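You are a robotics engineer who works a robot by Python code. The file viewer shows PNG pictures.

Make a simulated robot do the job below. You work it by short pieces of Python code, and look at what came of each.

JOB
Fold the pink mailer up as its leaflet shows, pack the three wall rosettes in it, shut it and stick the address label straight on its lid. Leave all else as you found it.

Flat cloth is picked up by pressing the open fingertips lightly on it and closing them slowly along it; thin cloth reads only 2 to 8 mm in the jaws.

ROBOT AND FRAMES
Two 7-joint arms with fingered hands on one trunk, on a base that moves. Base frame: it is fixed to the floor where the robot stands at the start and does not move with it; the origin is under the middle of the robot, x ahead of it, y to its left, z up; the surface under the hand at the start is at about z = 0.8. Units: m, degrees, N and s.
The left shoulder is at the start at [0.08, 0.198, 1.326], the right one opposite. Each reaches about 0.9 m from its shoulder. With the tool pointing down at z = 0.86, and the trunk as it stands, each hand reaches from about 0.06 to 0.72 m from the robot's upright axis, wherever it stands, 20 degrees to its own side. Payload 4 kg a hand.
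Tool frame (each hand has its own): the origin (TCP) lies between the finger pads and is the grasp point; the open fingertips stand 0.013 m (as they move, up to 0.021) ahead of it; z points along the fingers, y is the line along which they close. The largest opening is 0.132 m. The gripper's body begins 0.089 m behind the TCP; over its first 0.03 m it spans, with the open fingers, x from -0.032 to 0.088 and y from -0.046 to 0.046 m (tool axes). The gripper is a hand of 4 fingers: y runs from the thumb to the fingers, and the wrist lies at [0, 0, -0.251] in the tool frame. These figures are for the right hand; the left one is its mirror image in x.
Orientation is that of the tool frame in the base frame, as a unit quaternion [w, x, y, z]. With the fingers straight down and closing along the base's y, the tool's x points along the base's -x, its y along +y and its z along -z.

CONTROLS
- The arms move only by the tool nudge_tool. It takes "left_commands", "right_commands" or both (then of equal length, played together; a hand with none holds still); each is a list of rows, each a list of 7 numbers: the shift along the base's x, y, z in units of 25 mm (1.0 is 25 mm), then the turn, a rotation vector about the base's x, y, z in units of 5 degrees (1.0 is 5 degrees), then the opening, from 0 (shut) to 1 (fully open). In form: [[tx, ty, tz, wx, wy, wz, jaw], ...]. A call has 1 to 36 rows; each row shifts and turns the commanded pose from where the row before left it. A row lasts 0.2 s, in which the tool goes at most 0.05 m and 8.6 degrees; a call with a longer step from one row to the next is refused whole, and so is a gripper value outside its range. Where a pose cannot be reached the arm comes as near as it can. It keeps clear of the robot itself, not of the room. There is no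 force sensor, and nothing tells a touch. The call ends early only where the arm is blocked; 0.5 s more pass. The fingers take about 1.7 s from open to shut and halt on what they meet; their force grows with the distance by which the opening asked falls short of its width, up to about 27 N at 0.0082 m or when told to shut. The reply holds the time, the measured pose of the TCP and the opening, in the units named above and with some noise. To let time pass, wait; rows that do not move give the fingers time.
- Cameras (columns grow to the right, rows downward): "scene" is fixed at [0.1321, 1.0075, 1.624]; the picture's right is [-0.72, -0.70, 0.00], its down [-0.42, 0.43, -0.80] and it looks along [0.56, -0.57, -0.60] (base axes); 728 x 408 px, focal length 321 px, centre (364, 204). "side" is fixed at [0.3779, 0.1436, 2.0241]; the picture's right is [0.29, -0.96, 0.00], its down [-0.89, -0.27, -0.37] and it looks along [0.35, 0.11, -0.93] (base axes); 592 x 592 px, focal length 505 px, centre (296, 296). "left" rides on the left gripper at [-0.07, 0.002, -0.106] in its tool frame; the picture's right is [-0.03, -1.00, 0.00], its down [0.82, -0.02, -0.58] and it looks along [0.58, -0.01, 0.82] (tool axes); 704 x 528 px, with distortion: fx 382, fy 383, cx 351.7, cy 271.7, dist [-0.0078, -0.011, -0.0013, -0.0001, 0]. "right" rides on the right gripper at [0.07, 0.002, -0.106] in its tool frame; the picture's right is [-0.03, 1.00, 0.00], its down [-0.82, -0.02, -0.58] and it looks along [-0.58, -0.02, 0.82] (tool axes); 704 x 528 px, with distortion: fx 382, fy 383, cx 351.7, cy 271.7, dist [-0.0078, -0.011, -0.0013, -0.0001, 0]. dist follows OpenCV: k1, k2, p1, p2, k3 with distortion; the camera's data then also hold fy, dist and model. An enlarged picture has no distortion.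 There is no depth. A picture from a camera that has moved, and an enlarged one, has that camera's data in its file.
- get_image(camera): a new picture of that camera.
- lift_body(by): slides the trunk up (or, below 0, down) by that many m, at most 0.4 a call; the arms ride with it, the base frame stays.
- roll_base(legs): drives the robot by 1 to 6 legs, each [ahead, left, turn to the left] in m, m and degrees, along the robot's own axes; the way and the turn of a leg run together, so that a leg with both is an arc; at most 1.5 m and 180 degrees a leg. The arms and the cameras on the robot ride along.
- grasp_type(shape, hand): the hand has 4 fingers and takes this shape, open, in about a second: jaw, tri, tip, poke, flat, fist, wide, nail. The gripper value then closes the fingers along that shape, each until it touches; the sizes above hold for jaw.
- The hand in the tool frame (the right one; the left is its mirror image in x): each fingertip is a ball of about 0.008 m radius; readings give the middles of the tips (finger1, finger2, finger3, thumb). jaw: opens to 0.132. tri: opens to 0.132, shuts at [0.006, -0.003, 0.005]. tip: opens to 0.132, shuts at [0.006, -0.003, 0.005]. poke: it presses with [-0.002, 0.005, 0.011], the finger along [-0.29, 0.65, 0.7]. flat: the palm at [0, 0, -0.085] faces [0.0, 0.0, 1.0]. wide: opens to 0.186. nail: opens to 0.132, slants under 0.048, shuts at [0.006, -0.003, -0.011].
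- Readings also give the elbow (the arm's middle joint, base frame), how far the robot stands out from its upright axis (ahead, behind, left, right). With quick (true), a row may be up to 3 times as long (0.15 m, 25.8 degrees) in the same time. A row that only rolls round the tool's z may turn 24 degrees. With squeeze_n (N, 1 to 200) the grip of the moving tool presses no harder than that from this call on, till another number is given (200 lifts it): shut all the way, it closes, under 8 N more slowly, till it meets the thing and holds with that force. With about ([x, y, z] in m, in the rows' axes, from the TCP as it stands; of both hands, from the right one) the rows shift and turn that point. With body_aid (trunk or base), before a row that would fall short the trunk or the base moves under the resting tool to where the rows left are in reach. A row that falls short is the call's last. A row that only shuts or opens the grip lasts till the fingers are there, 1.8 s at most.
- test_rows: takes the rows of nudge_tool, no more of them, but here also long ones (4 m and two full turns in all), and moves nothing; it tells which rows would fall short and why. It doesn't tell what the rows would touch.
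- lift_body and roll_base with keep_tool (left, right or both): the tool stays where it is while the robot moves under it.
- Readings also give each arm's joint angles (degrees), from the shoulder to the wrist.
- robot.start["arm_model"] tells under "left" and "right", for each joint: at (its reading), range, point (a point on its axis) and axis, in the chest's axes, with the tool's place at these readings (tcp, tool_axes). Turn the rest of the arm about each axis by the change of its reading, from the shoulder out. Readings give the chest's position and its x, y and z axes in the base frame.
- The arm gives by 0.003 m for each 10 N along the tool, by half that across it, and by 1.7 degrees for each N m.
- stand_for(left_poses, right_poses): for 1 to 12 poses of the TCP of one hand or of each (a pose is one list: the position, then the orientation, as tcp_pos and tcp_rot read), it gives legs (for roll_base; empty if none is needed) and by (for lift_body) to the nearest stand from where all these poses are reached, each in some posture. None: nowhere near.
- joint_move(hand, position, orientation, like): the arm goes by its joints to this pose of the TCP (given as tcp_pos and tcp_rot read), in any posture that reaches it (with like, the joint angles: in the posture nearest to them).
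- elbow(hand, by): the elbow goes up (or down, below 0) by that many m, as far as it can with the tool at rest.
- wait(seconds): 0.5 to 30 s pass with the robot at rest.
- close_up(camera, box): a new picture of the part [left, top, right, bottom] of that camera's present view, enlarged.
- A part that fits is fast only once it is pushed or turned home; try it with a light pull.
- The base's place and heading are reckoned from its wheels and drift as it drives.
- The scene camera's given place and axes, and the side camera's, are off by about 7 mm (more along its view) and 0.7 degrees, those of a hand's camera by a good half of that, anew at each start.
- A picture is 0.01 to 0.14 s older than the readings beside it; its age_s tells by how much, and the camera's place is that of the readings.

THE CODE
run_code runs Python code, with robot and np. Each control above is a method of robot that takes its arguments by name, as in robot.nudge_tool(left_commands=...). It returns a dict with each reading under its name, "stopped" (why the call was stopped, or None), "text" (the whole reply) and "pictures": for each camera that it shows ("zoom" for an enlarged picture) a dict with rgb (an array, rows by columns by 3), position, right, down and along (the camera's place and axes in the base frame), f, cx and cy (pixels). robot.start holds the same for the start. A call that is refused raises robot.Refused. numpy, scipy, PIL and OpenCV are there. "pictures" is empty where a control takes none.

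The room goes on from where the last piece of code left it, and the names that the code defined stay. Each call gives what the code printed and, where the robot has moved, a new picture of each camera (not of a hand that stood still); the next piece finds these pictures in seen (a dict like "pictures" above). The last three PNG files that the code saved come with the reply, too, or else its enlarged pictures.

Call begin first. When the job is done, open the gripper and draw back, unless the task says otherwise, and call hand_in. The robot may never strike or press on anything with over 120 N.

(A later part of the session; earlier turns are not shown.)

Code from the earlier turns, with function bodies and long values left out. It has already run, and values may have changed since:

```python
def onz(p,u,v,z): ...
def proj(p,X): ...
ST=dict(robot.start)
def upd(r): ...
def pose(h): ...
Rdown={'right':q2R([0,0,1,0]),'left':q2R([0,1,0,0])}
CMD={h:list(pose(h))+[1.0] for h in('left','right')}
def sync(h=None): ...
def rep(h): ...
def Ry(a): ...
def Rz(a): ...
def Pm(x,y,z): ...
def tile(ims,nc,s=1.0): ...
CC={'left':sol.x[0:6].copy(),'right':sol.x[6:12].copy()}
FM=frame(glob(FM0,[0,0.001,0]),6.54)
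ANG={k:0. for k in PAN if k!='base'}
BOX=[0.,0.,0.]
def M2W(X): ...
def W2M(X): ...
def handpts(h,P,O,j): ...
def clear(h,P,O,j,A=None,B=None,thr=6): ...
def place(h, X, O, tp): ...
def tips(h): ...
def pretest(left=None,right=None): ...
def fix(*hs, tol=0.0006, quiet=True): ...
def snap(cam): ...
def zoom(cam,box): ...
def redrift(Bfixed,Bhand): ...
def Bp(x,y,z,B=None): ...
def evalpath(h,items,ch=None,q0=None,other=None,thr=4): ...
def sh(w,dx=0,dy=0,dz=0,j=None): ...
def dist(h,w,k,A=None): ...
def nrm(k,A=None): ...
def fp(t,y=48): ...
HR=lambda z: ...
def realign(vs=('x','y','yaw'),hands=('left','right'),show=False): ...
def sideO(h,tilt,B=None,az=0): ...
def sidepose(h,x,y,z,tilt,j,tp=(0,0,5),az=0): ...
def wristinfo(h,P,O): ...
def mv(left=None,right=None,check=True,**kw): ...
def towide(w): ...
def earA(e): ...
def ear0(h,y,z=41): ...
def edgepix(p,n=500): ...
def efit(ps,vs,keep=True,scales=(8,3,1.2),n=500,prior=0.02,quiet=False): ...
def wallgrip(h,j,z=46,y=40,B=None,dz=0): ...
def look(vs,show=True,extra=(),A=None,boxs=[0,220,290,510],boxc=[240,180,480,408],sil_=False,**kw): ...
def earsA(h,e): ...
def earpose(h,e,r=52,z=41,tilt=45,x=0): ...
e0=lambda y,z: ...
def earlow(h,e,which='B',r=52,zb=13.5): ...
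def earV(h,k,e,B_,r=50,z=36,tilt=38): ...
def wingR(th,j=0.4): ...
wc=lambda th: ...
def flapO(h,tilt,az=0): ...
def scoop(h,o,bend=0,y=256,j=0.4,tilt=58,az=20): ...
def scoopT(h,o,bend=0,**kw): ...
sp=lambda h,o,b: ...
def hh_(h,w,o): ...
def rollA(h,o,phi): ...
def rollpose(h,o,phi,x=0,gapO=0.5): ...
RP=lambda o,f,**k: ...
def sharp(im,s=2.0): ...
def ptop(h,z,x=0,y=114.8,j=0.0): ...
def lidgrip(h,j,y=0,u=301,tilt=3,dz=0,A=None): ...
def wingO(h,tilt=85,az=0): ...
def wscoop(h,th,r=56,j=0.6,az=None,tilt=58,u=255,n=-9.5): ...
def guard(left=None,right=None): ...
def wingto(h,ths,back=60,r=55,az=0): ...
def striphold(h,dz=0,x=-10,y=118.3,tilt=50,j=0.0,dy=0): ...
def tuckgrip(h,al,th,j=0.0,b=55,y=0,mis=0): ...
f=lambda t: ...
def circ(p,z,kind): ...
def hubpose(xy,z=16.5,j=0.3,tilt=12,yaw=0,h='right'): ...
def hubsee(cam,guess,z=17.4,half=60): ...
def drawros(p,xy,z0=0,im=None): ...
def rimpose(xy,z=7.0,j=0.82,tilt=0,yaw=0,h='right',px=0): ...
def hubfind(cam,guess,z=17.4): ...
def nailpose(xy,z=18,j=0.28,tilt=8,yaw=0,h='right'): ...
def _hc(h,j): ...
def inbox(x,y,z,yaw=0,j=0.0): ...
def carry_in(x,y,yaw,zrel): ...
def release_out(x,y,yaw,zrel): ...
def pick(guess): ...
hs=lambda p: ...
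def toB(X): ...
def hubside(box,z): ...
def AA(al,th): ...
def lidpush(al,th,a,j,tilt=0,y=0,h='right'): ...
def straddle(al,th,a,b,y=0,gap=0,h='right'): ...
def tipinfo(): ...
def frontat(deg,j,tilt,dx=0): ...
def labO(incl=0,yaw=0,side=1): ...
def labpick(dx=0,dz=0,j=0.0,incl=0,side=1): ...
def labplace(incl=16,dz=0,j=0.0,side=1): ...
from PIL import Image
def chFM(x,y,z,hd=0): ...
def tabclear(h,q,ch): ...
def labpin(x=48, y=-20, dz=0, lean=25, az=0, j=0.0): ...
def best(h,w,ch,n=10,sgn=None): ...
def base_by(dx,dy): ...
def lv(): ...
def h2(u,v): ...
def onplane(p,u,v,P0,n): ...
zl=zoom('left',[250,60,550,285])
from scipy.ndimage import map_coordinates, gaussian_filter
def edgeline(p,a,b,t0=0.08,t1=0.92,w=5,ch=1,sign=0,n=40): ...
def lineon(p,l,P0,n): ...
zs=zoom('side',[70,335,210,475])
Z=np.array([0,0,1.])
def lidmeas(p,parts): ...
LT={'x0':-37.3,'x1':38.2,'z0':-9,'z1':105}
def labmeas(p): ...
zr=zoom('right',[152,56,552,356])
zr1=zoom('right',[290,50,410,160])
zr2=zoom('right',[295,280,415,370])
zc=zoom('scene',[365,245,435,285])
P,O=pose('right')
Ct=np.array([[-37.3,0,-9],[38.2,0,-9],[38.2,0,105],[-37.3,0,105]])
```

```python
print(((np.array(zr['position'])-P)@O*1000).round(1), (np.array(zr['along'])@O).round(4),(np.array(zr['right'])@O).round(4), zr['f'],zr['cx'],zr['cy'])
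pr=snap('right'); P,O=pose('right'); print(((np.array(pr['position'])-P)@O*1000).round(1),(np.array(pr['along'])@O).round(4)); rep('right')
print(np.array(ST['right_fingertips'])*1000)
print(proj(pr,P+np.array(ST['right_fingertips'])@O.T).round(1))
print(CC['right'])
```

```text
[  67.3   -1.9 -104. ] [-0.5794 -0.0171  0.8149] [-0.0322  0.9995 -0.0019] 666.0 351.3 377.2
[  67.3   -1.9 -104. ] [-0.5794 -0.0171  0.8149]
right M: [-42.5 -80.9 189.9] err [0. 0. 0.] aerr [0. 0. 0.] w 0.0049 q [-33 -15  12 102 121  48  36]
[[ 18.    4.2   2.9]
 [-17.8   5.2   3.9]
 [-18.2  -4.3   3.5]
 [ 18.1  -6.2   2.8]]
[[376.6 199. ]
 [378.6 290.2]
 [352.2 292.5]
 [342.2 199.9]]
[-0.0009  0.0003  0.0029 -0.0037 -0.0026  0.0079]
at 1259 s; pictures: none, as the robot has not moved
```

```python
nT=np.array([0.034,1,0.01]); nT/=np.linalg.norm(nT); p0T=np.array([0,-0.4,0])
def labfit(p,show=True):
    P,O=pose('right'); C=lambda x,z:P+O@np.array([x,-0.4-0.034*x-0.01*z,z])/1000; out={}
    for nm,a,b,t0,t1 in [('far',(LT['x0'],LT['z1']),(LT['x1'],LT['z1']),.08,.92),('L',(LT['x0'],LT['z0']),(LT['x0'],LT['z1']),.3,.95),('R',(LT['x1'],LT['z0']),(LT['x1'],LT['z1']),.08,.95)]:
        uv=proj(p,np.array([C(*a),C(*b)])); l=edgeline(p,uv[0],uv[1],t0,t1,w=5)
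        W=lineon(p,l,P+O@p0T/1000,O@nT); out[nm]=np.array([(x-P)@O*1000 for x in W])
        X=[np.array(toB(W2M(x))) for x in W]; dd=X[1]-X[0]
        if show: print(nm,'tool',out[nm].round(1).tolist(),'box',X[0].round(1),X[1].round(1),'ang',round((np.degrees(np.arctan2(dd[1],dd[0]))+45)%90-45,2),round(l[2],2))
    return out
o=labfit(zs)
ez=nrm(o['L'][1]-o['L'][0]+o['R'][1]-o['R'][0]); ex=nrm(o['far'][1]-o['far'][0]); print(np.degrees(np.arcsin(ex@ez)))
ez=nrm(ez+np.cross(ex,nT)); ez=nrm(ez-nT*(ez@nT)); ex=np.cross(nT,ez); RL=np.c_[ex,nT,ez]
cx_=(o['L'].mean(0)@ex+o['R'].mean(0)@ex)/2; fz=o['far'].mean(0)@ez; FE=ex*cx_+ez*fz+nT*(p0T@nT); print(RL.round(4),FE.round(1))
def labplace(incl=20,dz=0,j=0.0,x=57,y=-20):
    O=labO(incl,BOX[2],1)@RL.T; return (place('right',Bp(x,y,79+dz),O,FE),O,j)
for i in(16,18,20): print(i,clear('right',*labplace(i),ANG,thr=15))
```

```text
far tool [[-30.0, -0.4, 106.0], [30.7, -2.5, 104.8]] box [55.2  2.6] [ 55.7 -58.1] ang 0.42 0.04
L tool [[-38.3, 0.7, 15.5], [-36.9, -0.2, 107.9]] box [-30.3   9.7] [56.9  9.5] ang -0.1 0.09
R tool [[37.7, -1.7, 3.4], [39.0, -2.7, 94.4]] box [-39.8 -66.4] [ 46.1 -66.5] ang -0.09 0.1
Traceback (most recent call last):
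  File "code211", line 11, in <module>
    ez=nrm(o['L'][1]-o['L'][0]+o['R'][1]-o['R'][0]); ex=nrm(o['far'][1]-o['far'][0]); print(np.degrees(np.arcsin(ex@ez)))
  File "code57", line 11, in nrm
    def nrm(k,A=None): return panelT(A)[k][0][:,2]
                              ~~~~~~~~~^^^
TypeError: unhashable type: 'numpy.ndarray'
at 1259 s; pictures: none, as the robot has not moved
```

```python
un=lambda v:v/np.linalg.norm(v)
ez=un(o['L'][1]-o['L'][0]+o['R'][1]-o['R'][0]); ex=un(o['far'][1]-o['far'][0]); print(np.degrees(np.arcsin(ex@ez)))
ez=un(2*ez+np.cross(ex,nT)); ez=un(ez-nT*(ez@nT)); ex=np.cross(nT,ez); RL=np.c_[ex,nT,ez]
cx_=(o['L'].mean(0)@ex+o['R'].mean(0)@ex)/2; fz=o['far'].mean(0)@ez; FE=ex*cx_+ez*fz+nT*(p0T@nT); print(RL.round(4),FE.round(1))
def labplace(incl=20,dz=0,j=0.0,x=57,y=-20):
    O=labO(incl,BOX[2],1)@RL.T; return (place('right',Bp(x,y,79+dz),O,FE),O,j)
ANG['lid']=91.5
for i in(16,18,20): print(i,clear('right',*labplace(i),ANG,thr=15), clear('right',*labplace(i,j=0.06),ANG,thr=15))
# re-measure label position in the leaflet
zl=zoom('side',[465,175,530,220]); Image.fromarray(zl['rgb']).resize((1184,1184),Image.LANCZOS).save('a.png')
```

```text
-0.2170386083866255
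[[ 0.9993  0.034   0.0161]
 [-0.0338  0.9994 -0.0105]
 [-0.0164  0.01    0.9998]] [  1.2  -1.5 105.4]
16 {'F': ('mid++', 0.4), 'lid': ('mid++', 0.5), 'tuck': ('mid++', 0.5)} {'F': ('mid++', -2.6), 'lid': ('mid++', -2.4), 'tuck': ('mid++', -2.4)}
18 {'F': ('mid++', 4.8), 'lid': ('mid++', 4.7), 'tuck': ('mid++', 4.7)} {'F': ('mid++', 2.1), 'lid': ('mid++', 2.0), 'tuck': ('mid++', 2.0)}
20 {'F': ('mid++', 9.3), 'lid': ('mid++', 9.1), 'tuck': ('mid++', 9.1)} {'F': ('mid++', 6.8), 'lid': ('mid++', 6.2), 'tuck': ('mid++', 6.2)}
at 1259 s; pictures: a.png
```

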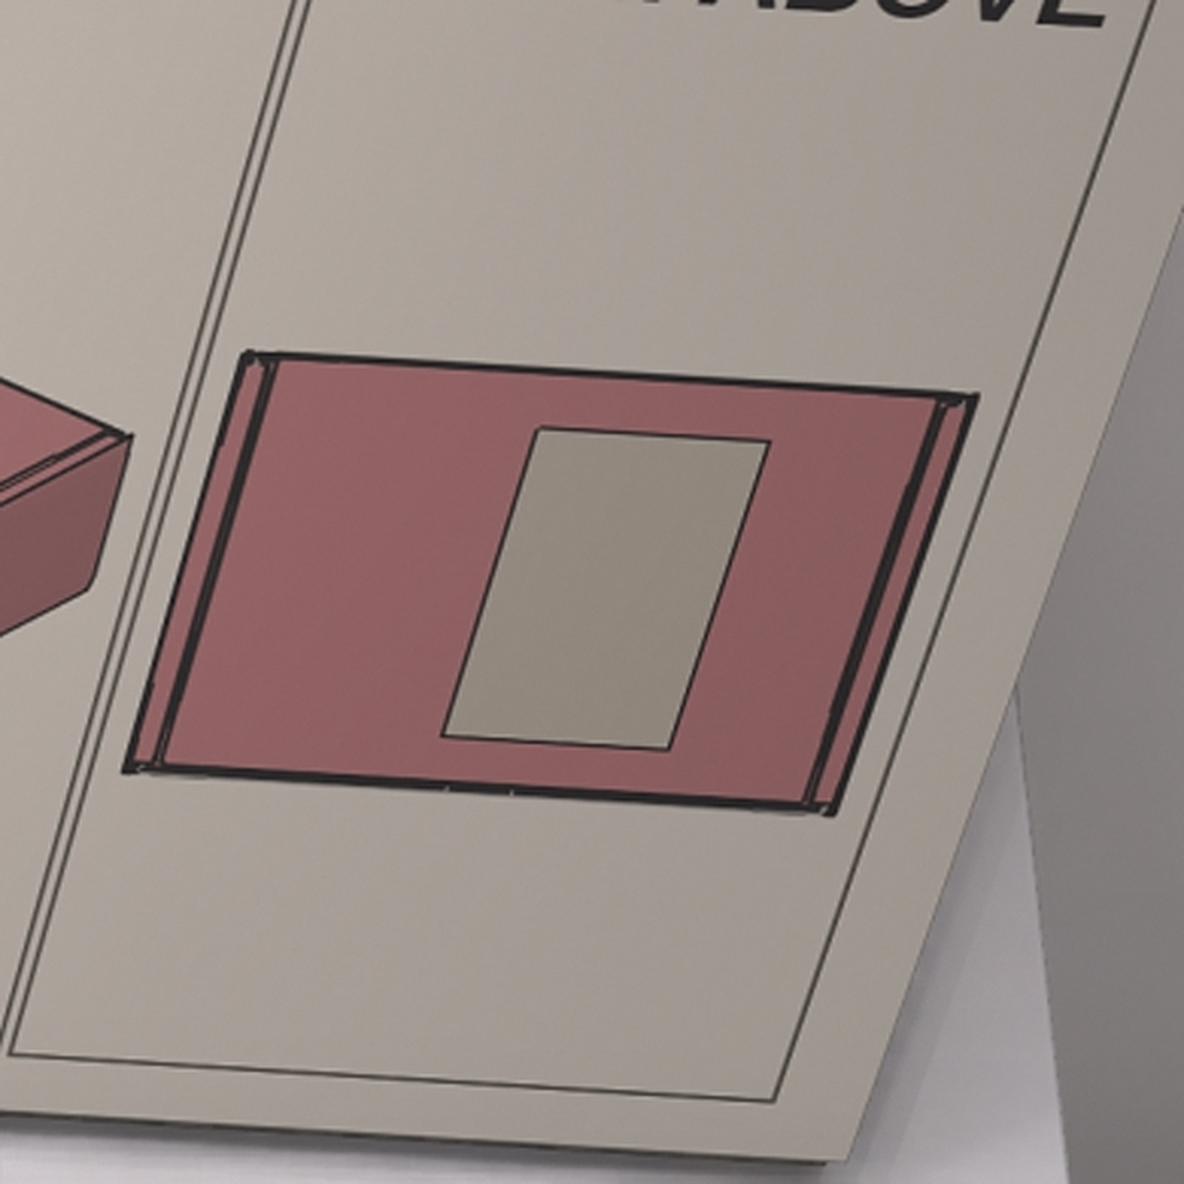

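```python
import cv2
Hh=cv2.getPerspectiveTransform(np.float32([[244,351],[977,395],[833,815],[124,771]]),np.float32([[78,119.3],[78,-119.3],[-78,-119.3],[-78,119.3]]))
Lq=cv2.perspectiveTransform(np.float32([[[538,428],[770,441],[669,750],[443,736]]]),Hh)[0]; print(Lq.round(1),Lq.mean(0))
mv(right=[labplace(20,dz=12)],step=0.008,astep=1); fix('right'); rep('right')
zs=zoom('side',[70,335,210,475]); o=labfit(zs); pr=zoom('right',[250,20,550,245]); zc=zoom('scene',[340,255,460,322])
tile([zs['rgb'],pr['rgb'],zc['rgb']],2).save('a.png')
```

```text
[[ 57.   17.5]
 [ 57.3 -58.2]
 [-57.5 -58.3]
 [-57.5  17.4]] [ -0.1631 -20.4123]
right M: [-38.3 -74.  128.9] err [ 2.7 -1.5  2.2] aerr [-0.3  0.1  0. ] w 0.0049 q [-34 -10   6  93 113  41  53]
right M: [-40.2 -74.3 127.2] err [ 0.8 -1.8  0.5] aerr [ 0.  -0.3  0. ] w 0.0049 q [-34 -10   6  93 112  41  55]
far tool [[-29.8, -0.4, 105.4], [30.8, -2.5, 104.2]] box [57.4  9.2] [ 57.2 -51.4] ang -0.17 0.13
L tool [[-38.2, 0.7, 15.6], [-36.8, -0.2, 107.9]] box [-27.3  16.1] [59.6 16.2] ang 0.05 0.09
R tool [[37.5, -1.7, 3.5], [39.0, -2.7, 94.5]] box [-37.5 -59.9] [ 48.2 -59.8] ang 0.05 0.12
at 1262 s; pictures: scene, right, side, a.png
```

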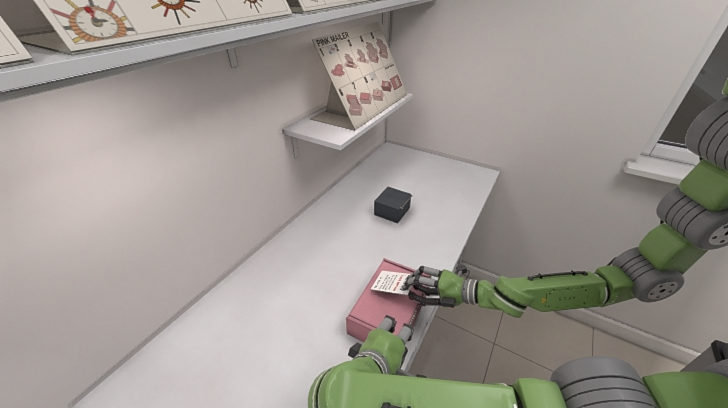

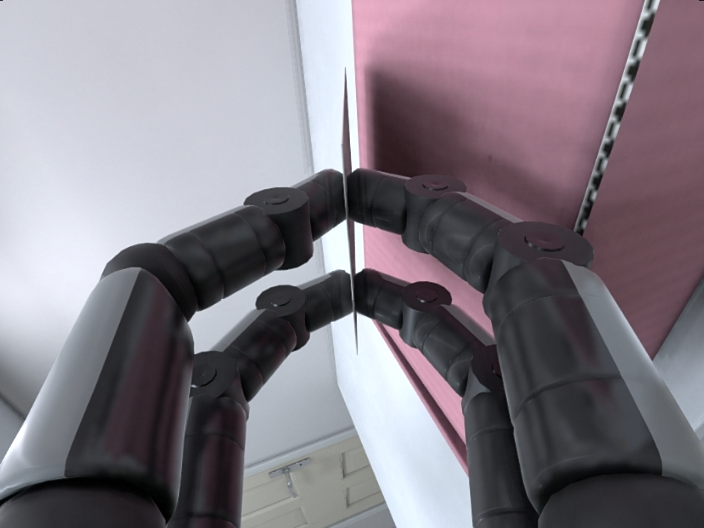

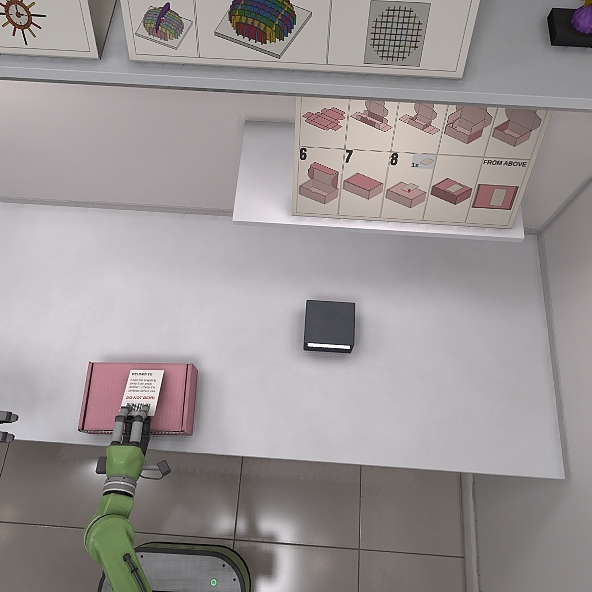

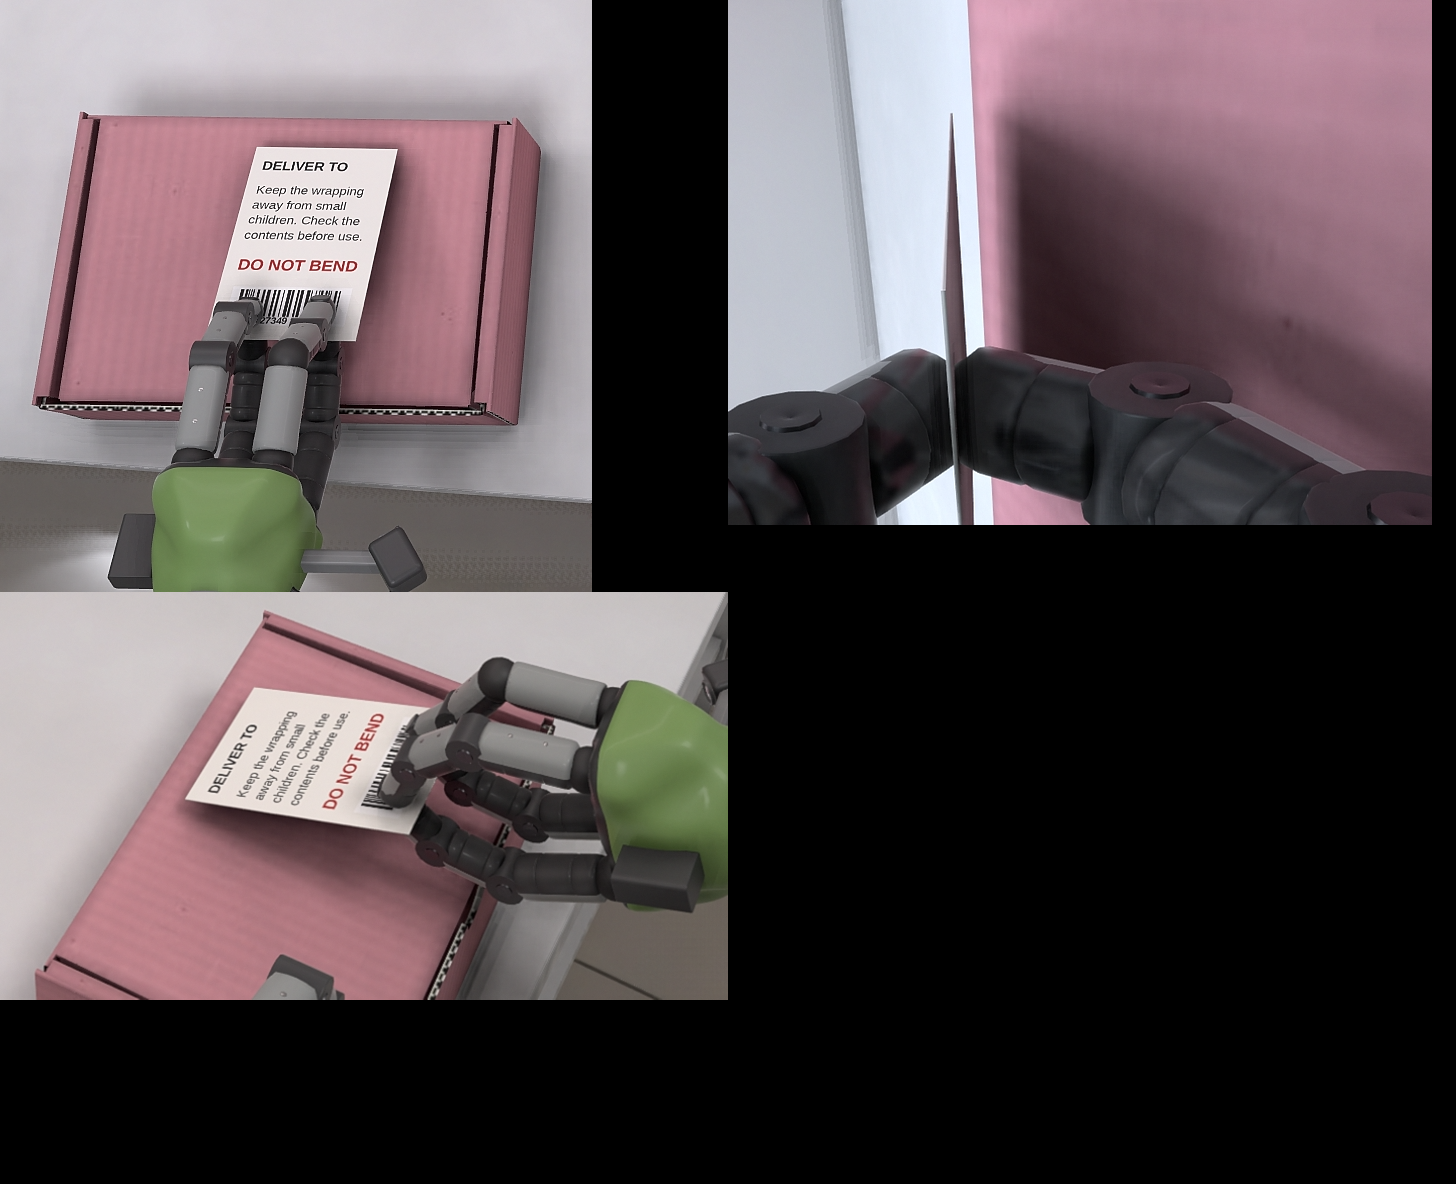

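```python
def labpin(x=52,y=-20.4,dz=0,lean=20,az=0,j=0.0,z0=89.3):
    O=FM[1]@Rz(BOX[2]+az)@Ry(-lean)@Rz(-90)@Rdown['left']
    s=1 if (O@np.array([0,1,0]))[2]<0 else -1
    return (place('left',Bp(x,y,z0+dz),O,(0,s*(8+66*j),5)),O,j)
R_=(*pose('right'),0.0)
items=[('w1',labpin(x=40,y=170,dz=120,j=0.09),ANG),('w2',labpin(x=60,y=60,dz=70,j=0.09),ANG),('w3',labpin(x=60,dz=45,j=0.09),ANG),('pin',labpin(j=0.09),ANG)]
qs=evalpath('left',items,other=R_)
print(pretest([i[1] for i in items[:3]],None))
X,r,n=handpts('left',*labpin(j=0.09)); print((X[:,0]+r).max(),(X[:,2]+r).max())
```

```text
w1 [-3, 16, 31, 70, 39, -120, -135] ok {}  (164.0, 'prox++', 'prox--')
w2 [-15, 26, 20, 59, 27, -105, -131] ok {}  (73.7, 'prox++', 'mid--')
w3 [-23, 35, 14, 49, 20, -95, -126] ok {}  (46.1, 'prox-+', 'tip--')
pin [-23, 35, 9, 47, 17, -87, -128] ok {'lid': ('tip++', 1.3)}  (25.3, 'prox-+', 'tip--')
(True, 'every row is in reach\nleft fingertips at the last pose, as now bent (base frame): [[0.527, 0.558, 0.934], [0.537, 0.523, 0.934], [0.562, 0.53, 0.944], [0.553, 0.565, 0.944]]')
98.70556305782489 376.38784220229593
at 1262 s; pictures: scene, side
```

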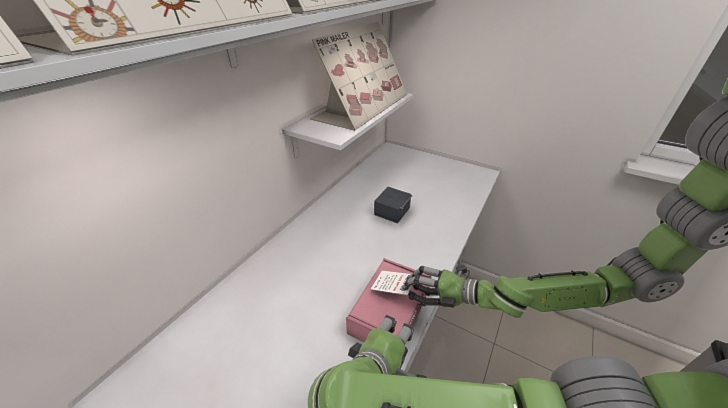

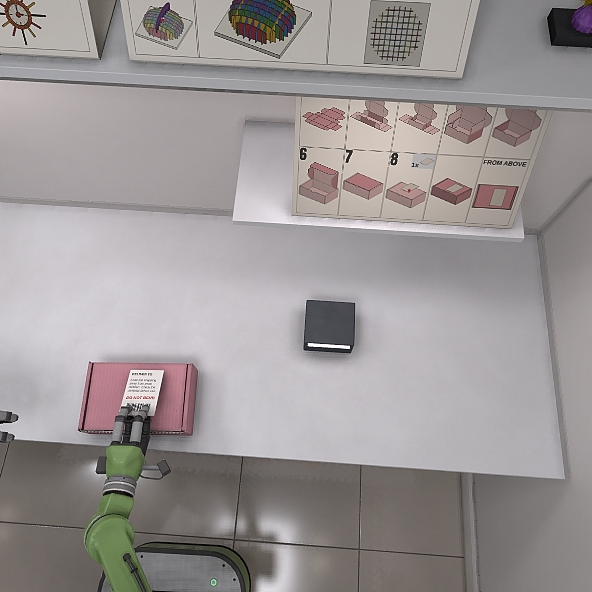

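```python
mv(left=[items[0][1],labpin(x=60,y=90,dz=70,j=0.09)],step=0.02,astep=5)
upd(robot.wait(seconds=0.5)); sync('right'); CMD['right'][2]=0.0
mv(right=[labplace(20,dz=4,y=-20.4)],step=0.002,astep=0.5); upd(robot.wait(seconds=0.6)); rep('right')
def chk():
    zs=zoom('side',[70,335,210,475]); o=labfit(zs); pr=zoom('right',[280,30,440,150]); zc=zoom('scene',[340,255,460,322]); pl=snap('left')
    P,O=pose('right'); print('far edge',np.round(toB(W2M(P+O@FE/1000)),1))
    tile([zs['rgb'],pr['rgb'],zc['rgb'],pl['rgb']],2).save('a.png'); return zs,pr,zc,pl
_=chk()
```

```text
left M: [ 66.5  43.2 169.3] err [-0.8 -0.1  0.5] aerr [0.1 0.2 0.1] w 0.0123 q [ -12   20   30   56   28 -104 -134]
right M: [-44.  -73.9 118.1] err [-3.1 -1.  -0.6] aerr [ 0.3  0.  -0. ] w 0.0048 q [-35 -10   5  92 111  41  58]
right M: [-43.9 -73.9 118.3] err [-3.  -1.  -0.4] aerr [ 0.3  0.  -0. ] w 0.0048 q [-35 -10   5  92 111  41  57]
far tool [[-29.9, -0.4, 105.8], [30.7, -2.5, 104.6]] box [53.9 10. ] [ 53.7 -50.6] ang -0.12 0.14
L tool [[-39.0, 0.8, 15.8], [-37.7, -0.2, 108.2]] box [-30.8  17.5] [56.  17.9] ang 0.23 0.09
R tool [[36.9, -1.7, 3.6], [38.2, -2.6, 94.7]] box [-41.1 -58.7] [ 44.5 -58.3] ang 0.26 0.1
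far edge [ 54.  -21.1]
at 1271 s; pictures: scene, right, left, side, a.png
```

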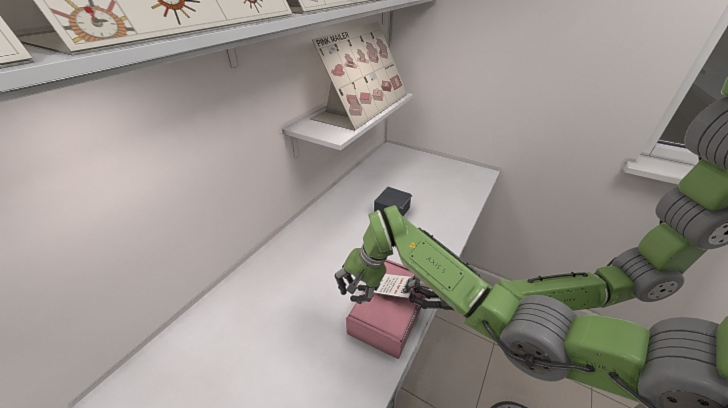

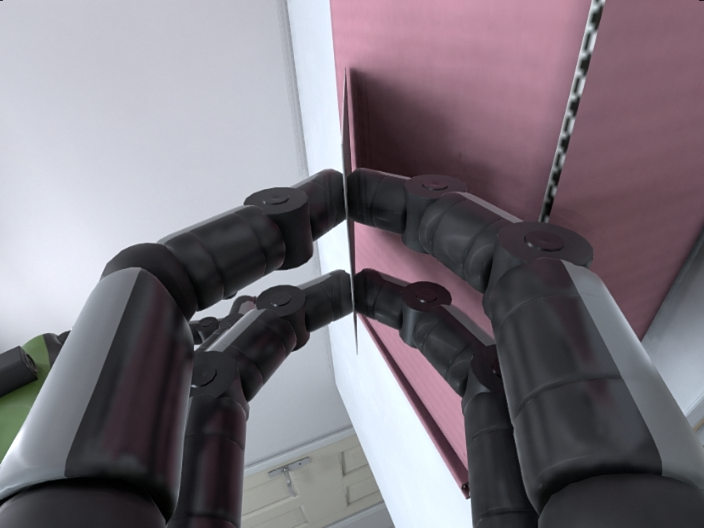

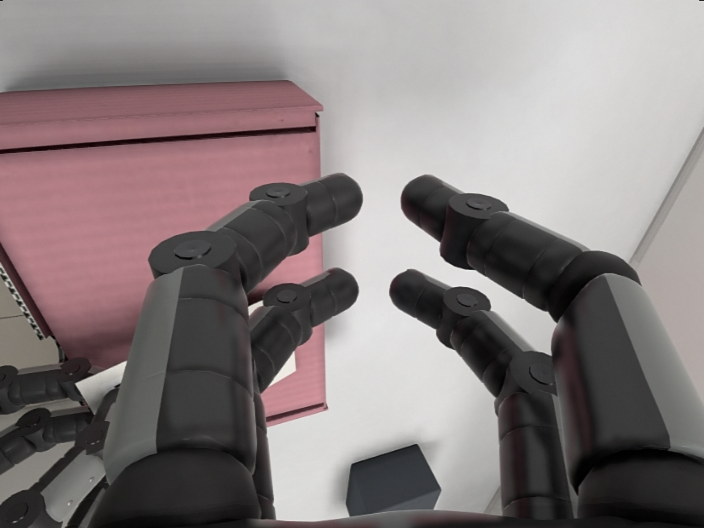

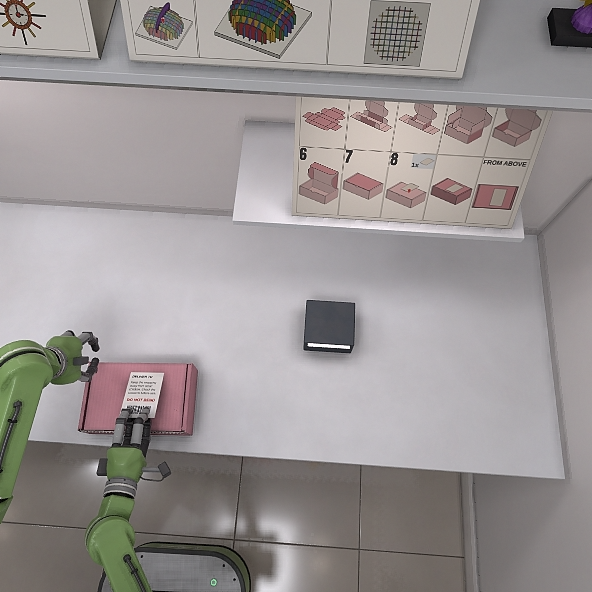

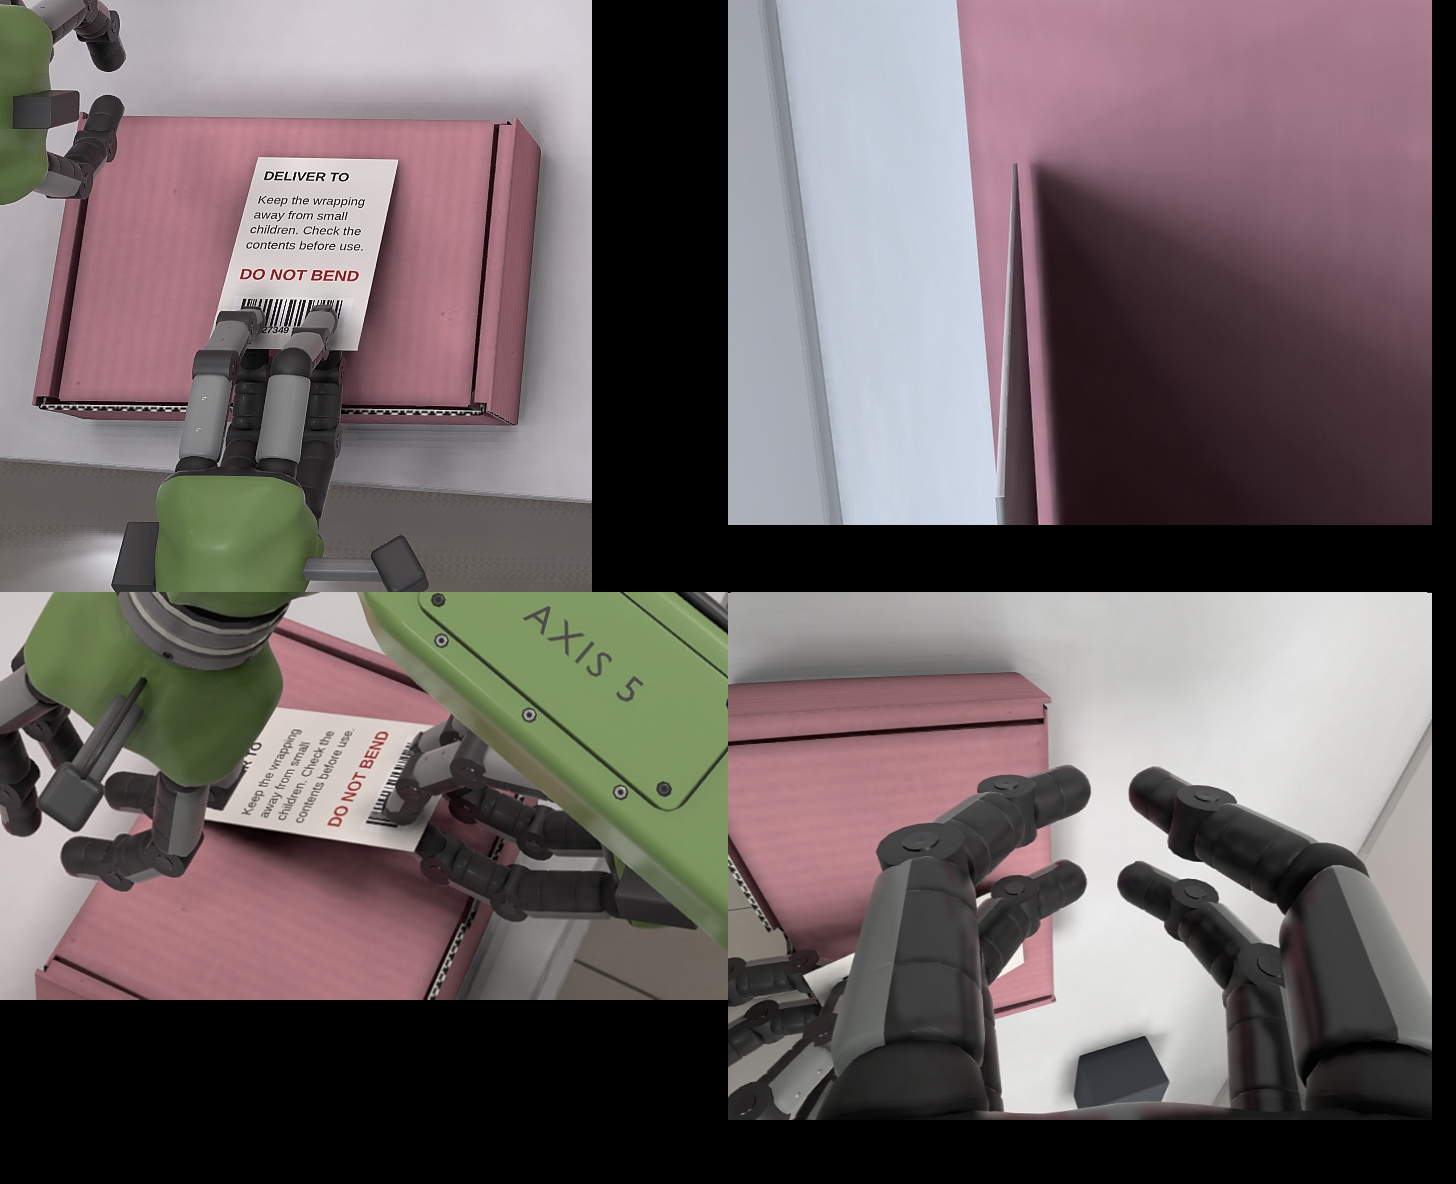

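```python
mv(right=[sh(tuple(CMD['right']),2.8,0,0)],step=0.001); upd(robot.wait(seconds=0.8)); rep('right'); _=chk()
```

```text
right M: [-41.1 -72.9 118.3] err [-3.   0.  -0.4] aerr [ 0.3  0.  -0. ] w 0.0048 q [-34 -10   5  92 111  40  58]
right M: [-41.  -73.3 117.8] err [-2.9 -0.4 -0.9] aerr [ 0.3  0.  -0. ] w 0.0048 q [-34 -10   5  91 111  40  58]
far tool [[-30.0, -0.4, 106.1], [30.6, -2.5, 105.0]] box [57.1 10.6] [ 57.  -50.1] ang -0.12 0.13
L tool [[-38.2, 0.7, 15.6], [-36.9, -0.2, 107.9]] box [-28.1  17.1] [58.7 17.5] ang 0.24 0.09
R tool [[37.8, -1.7, 3.4], [38.9, -2.7, 94.5]] box [-38.3 -59. ] [ 47.3 -58.6] ang 0.29 0.13
far edge [ 56.9 -20.6]
at 1273 s; pictures: scene, right, side, a.png
```

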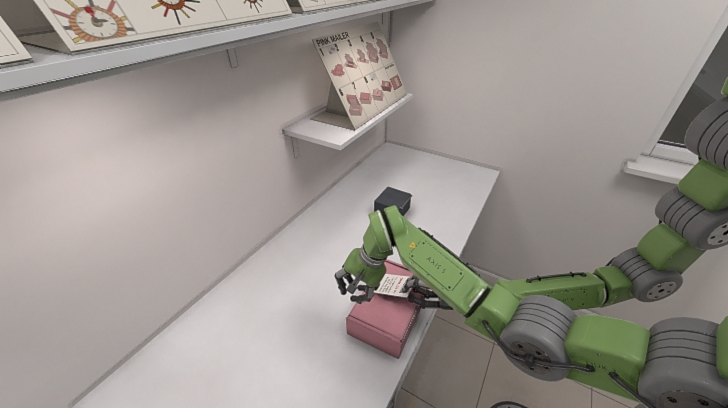

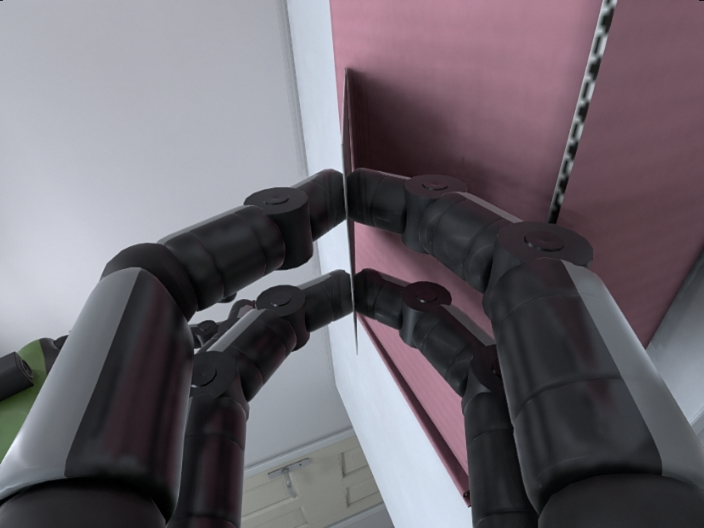

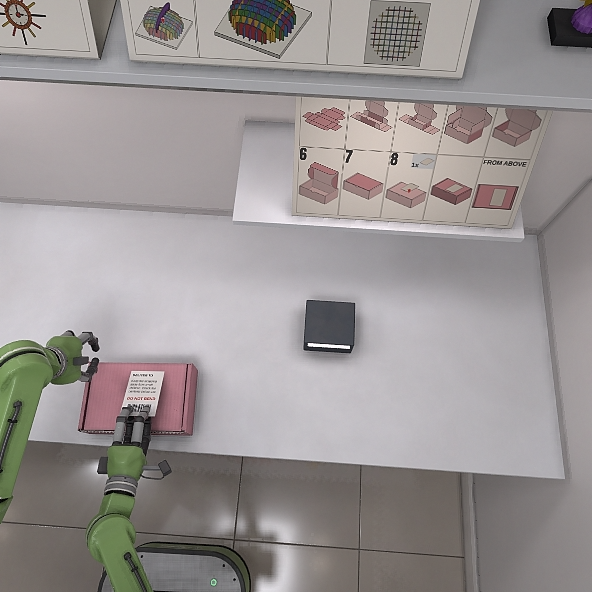

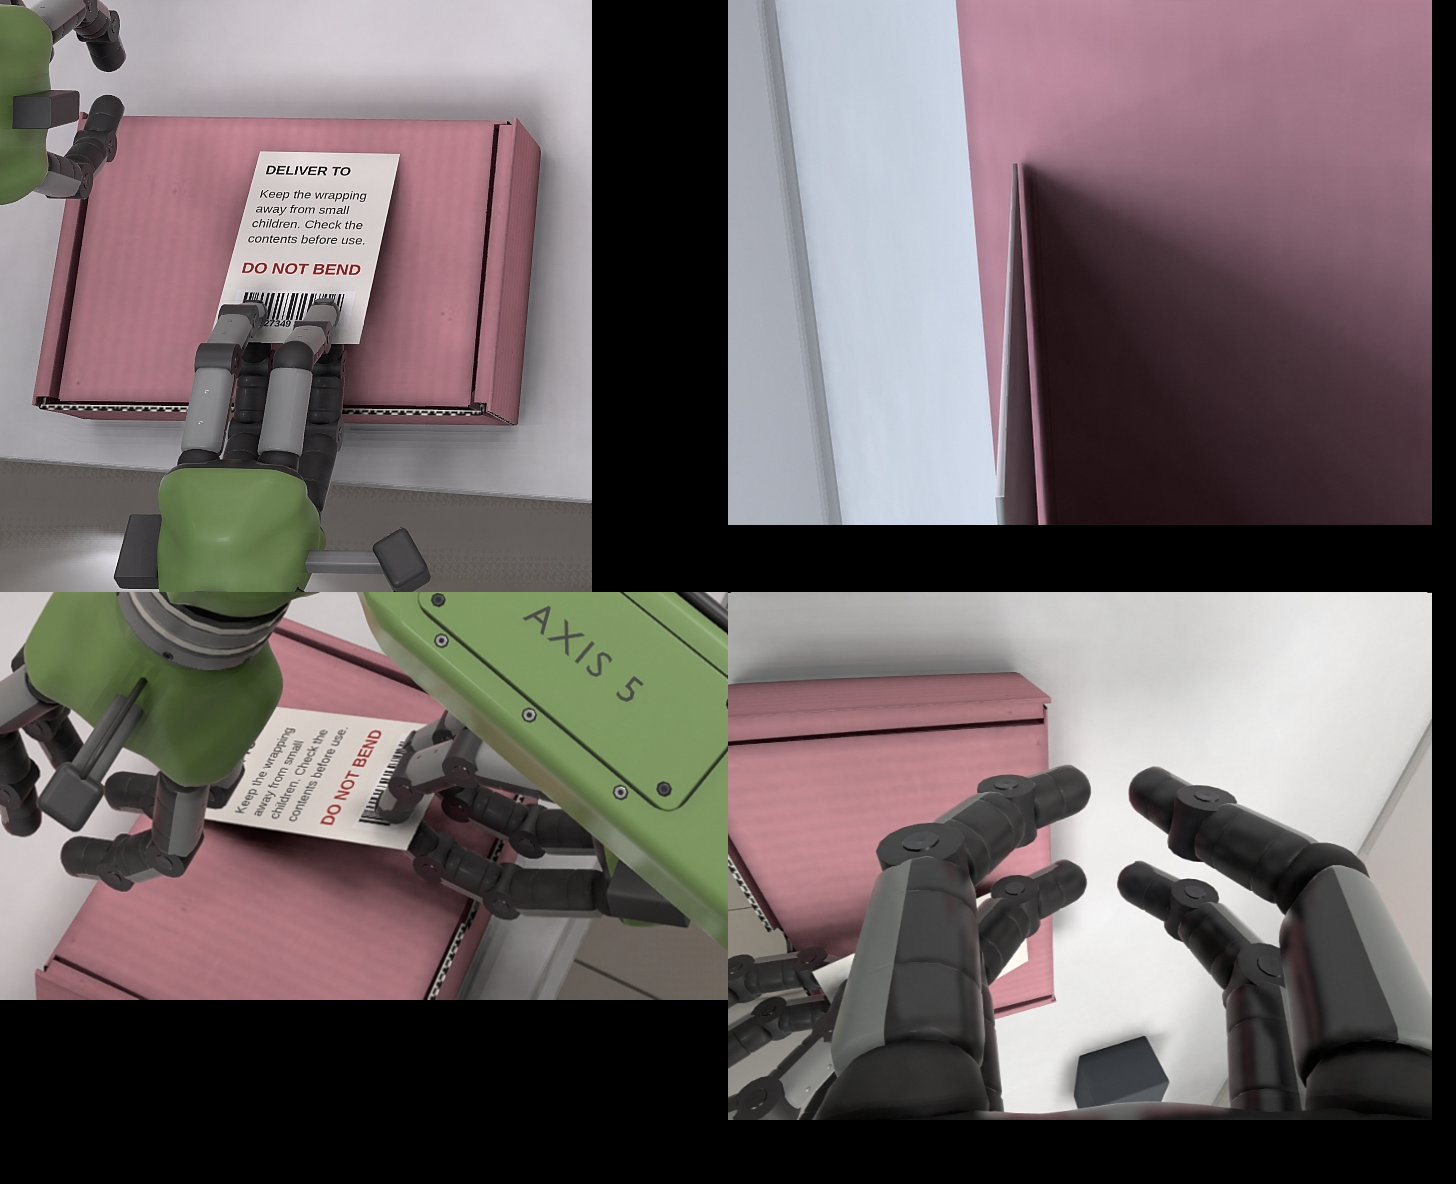

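```python
mv(right=[sh(tuple(CMD['right']),0,0,-2.3)],step=0.0008); upd(robot.wait(seconds=0.6)); rep('right')
P,O=pose('right'); print('far edge z',W2M(P+O@FE/1000))
mv(left=[labpin(x=56,dz=40,j=0.09),labpin(dz=8,j=0.09)],step=0.01); fix('left'); rep('left'); print([np.round(toB(t),1).tolist()+[round(t[2],1)] for t in tips('left')])
def chk2():
    zs=zoom('side',[70,335,210,475]); pr=zoom('right',[250,20,450,320]); zc=zoom('scene',[340,255,460,322]); pl=zoom('left',[200,120,520,360])
    tile([zs['rgb'],pr['rgb'],zc['rgb'],pl['rgb']],2).save('a.png'); return zs,pr,zc,pl
_=chk2()
```

```text
right M: [-40.8 -73.6 114.7] err [-2.6 -0.8 -1.7] aerr [ 0.3  0.  -0. ] w 0.0048 q [-34  -9   4  91 111  40  58]
right M: [-40.8 -73.7 114.6] err [-2.7 -0.9 -1.8] aerr [ 0.3  0.  -0. ] w 0.0048 q [-34  -9   4  91 111  40  58]
far edge z [ 58.2189 -68.3855  78.8808]
left M: [ 64.6 -67.  108. ] err [0.1 0.4 1.2] aerr [ 0.2  0.2 -0. ] w 0.0123 q [ -23   31   18   43   17  -88 -128]
left M: [ 64.5 -70.6 105. ] err [ 0.1 -3.2 -1.8] aerr [0.1 0.1 0.1] w 0.0123 q [ -23   31   18   43   17  -88 -128]
[[51.5, -5.5, np.float64(95.3)], [51.8, -42.0, np.float64(95.9)], [78.7, -41.3, np.float64(105.4)], [77.6, -5.4, np.float64(105.0)]]
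at 1279 s; pictures: scene, left, side, a.png
```

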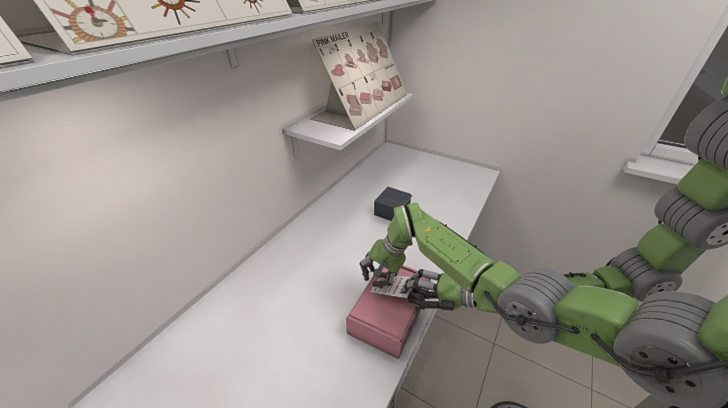

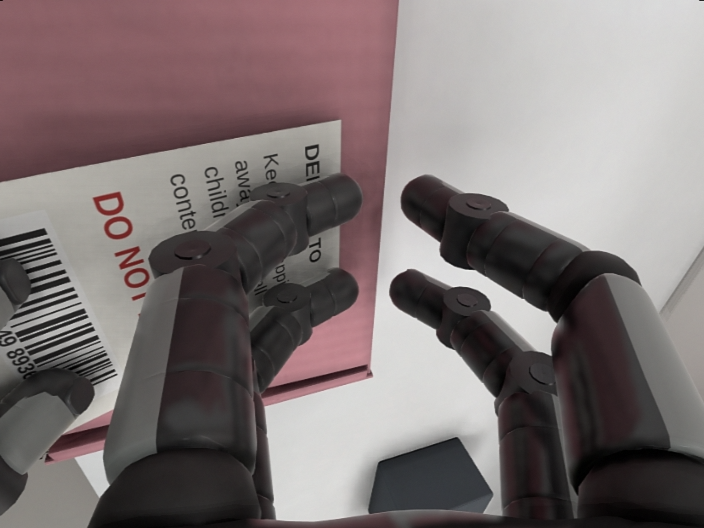

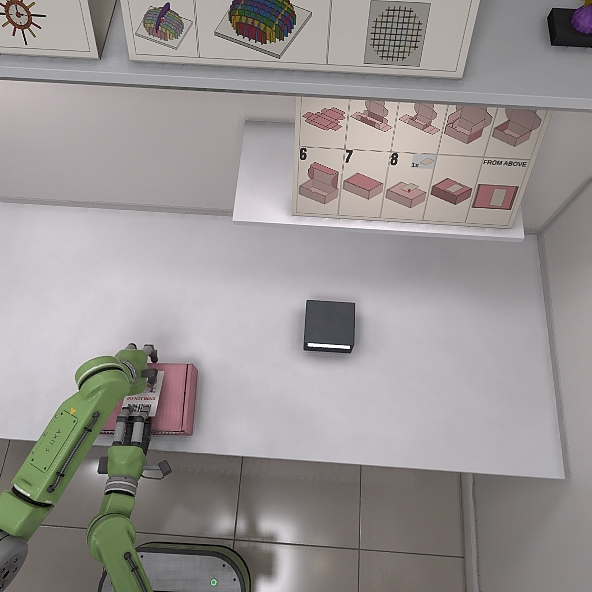

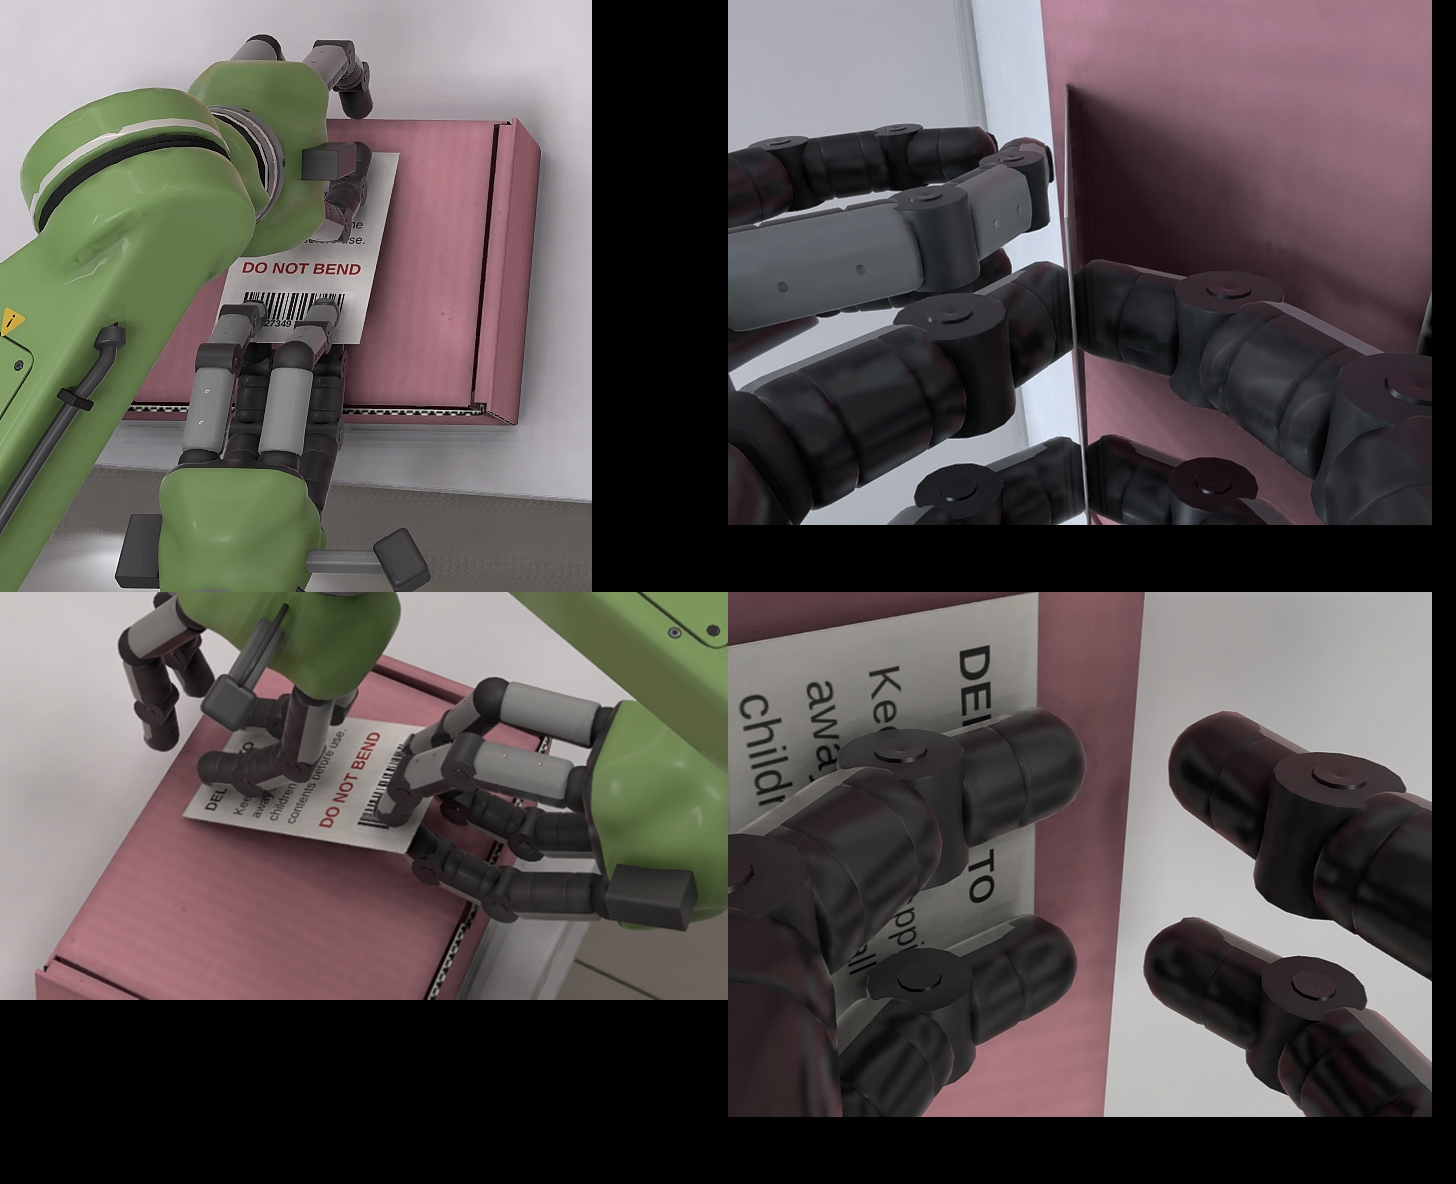

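```python
sync('left'); CMD['left'][2]=0.09
mv(left=[labpin(dz=14,j=0.09,lean=20),labpin(dz=12,j=0.09,lean=8,x=51),labpin(dz=6,j=0.09,lean=8,x=51)],step=0.004,astep=1.5); upd(robot.wait(seconds=0.6)); rep('left')
def tipB(h): print([np.round(toB(t),1).tolist()+[round(float(t[2]),1)] for t in tips(h)])
tipB('left'); _=chk2()
```

```text
left M: [ 65.  -65.2 100.8] err [-0.2  2.1 -1.4] aerr [-0.  -0.1  0. ] w 0.0123 q [ -21   50    8   25   23  -89 -130]
left M: [ 65.1 -65.3 100.9] err [-0.1  2.1 -1.3] aerr [-0.  -0.1  0. ] w 0.0123 q [ -21   50    8   26   23  -89 -130]
[[50.6, -0.2, 93.7], [51.0, -36.7, 94.4], [79.2, -36.0, 98.2], [78.1, -0.1, 97.9]]
at 1283 s; pictures: scene, left, side, a.png
```

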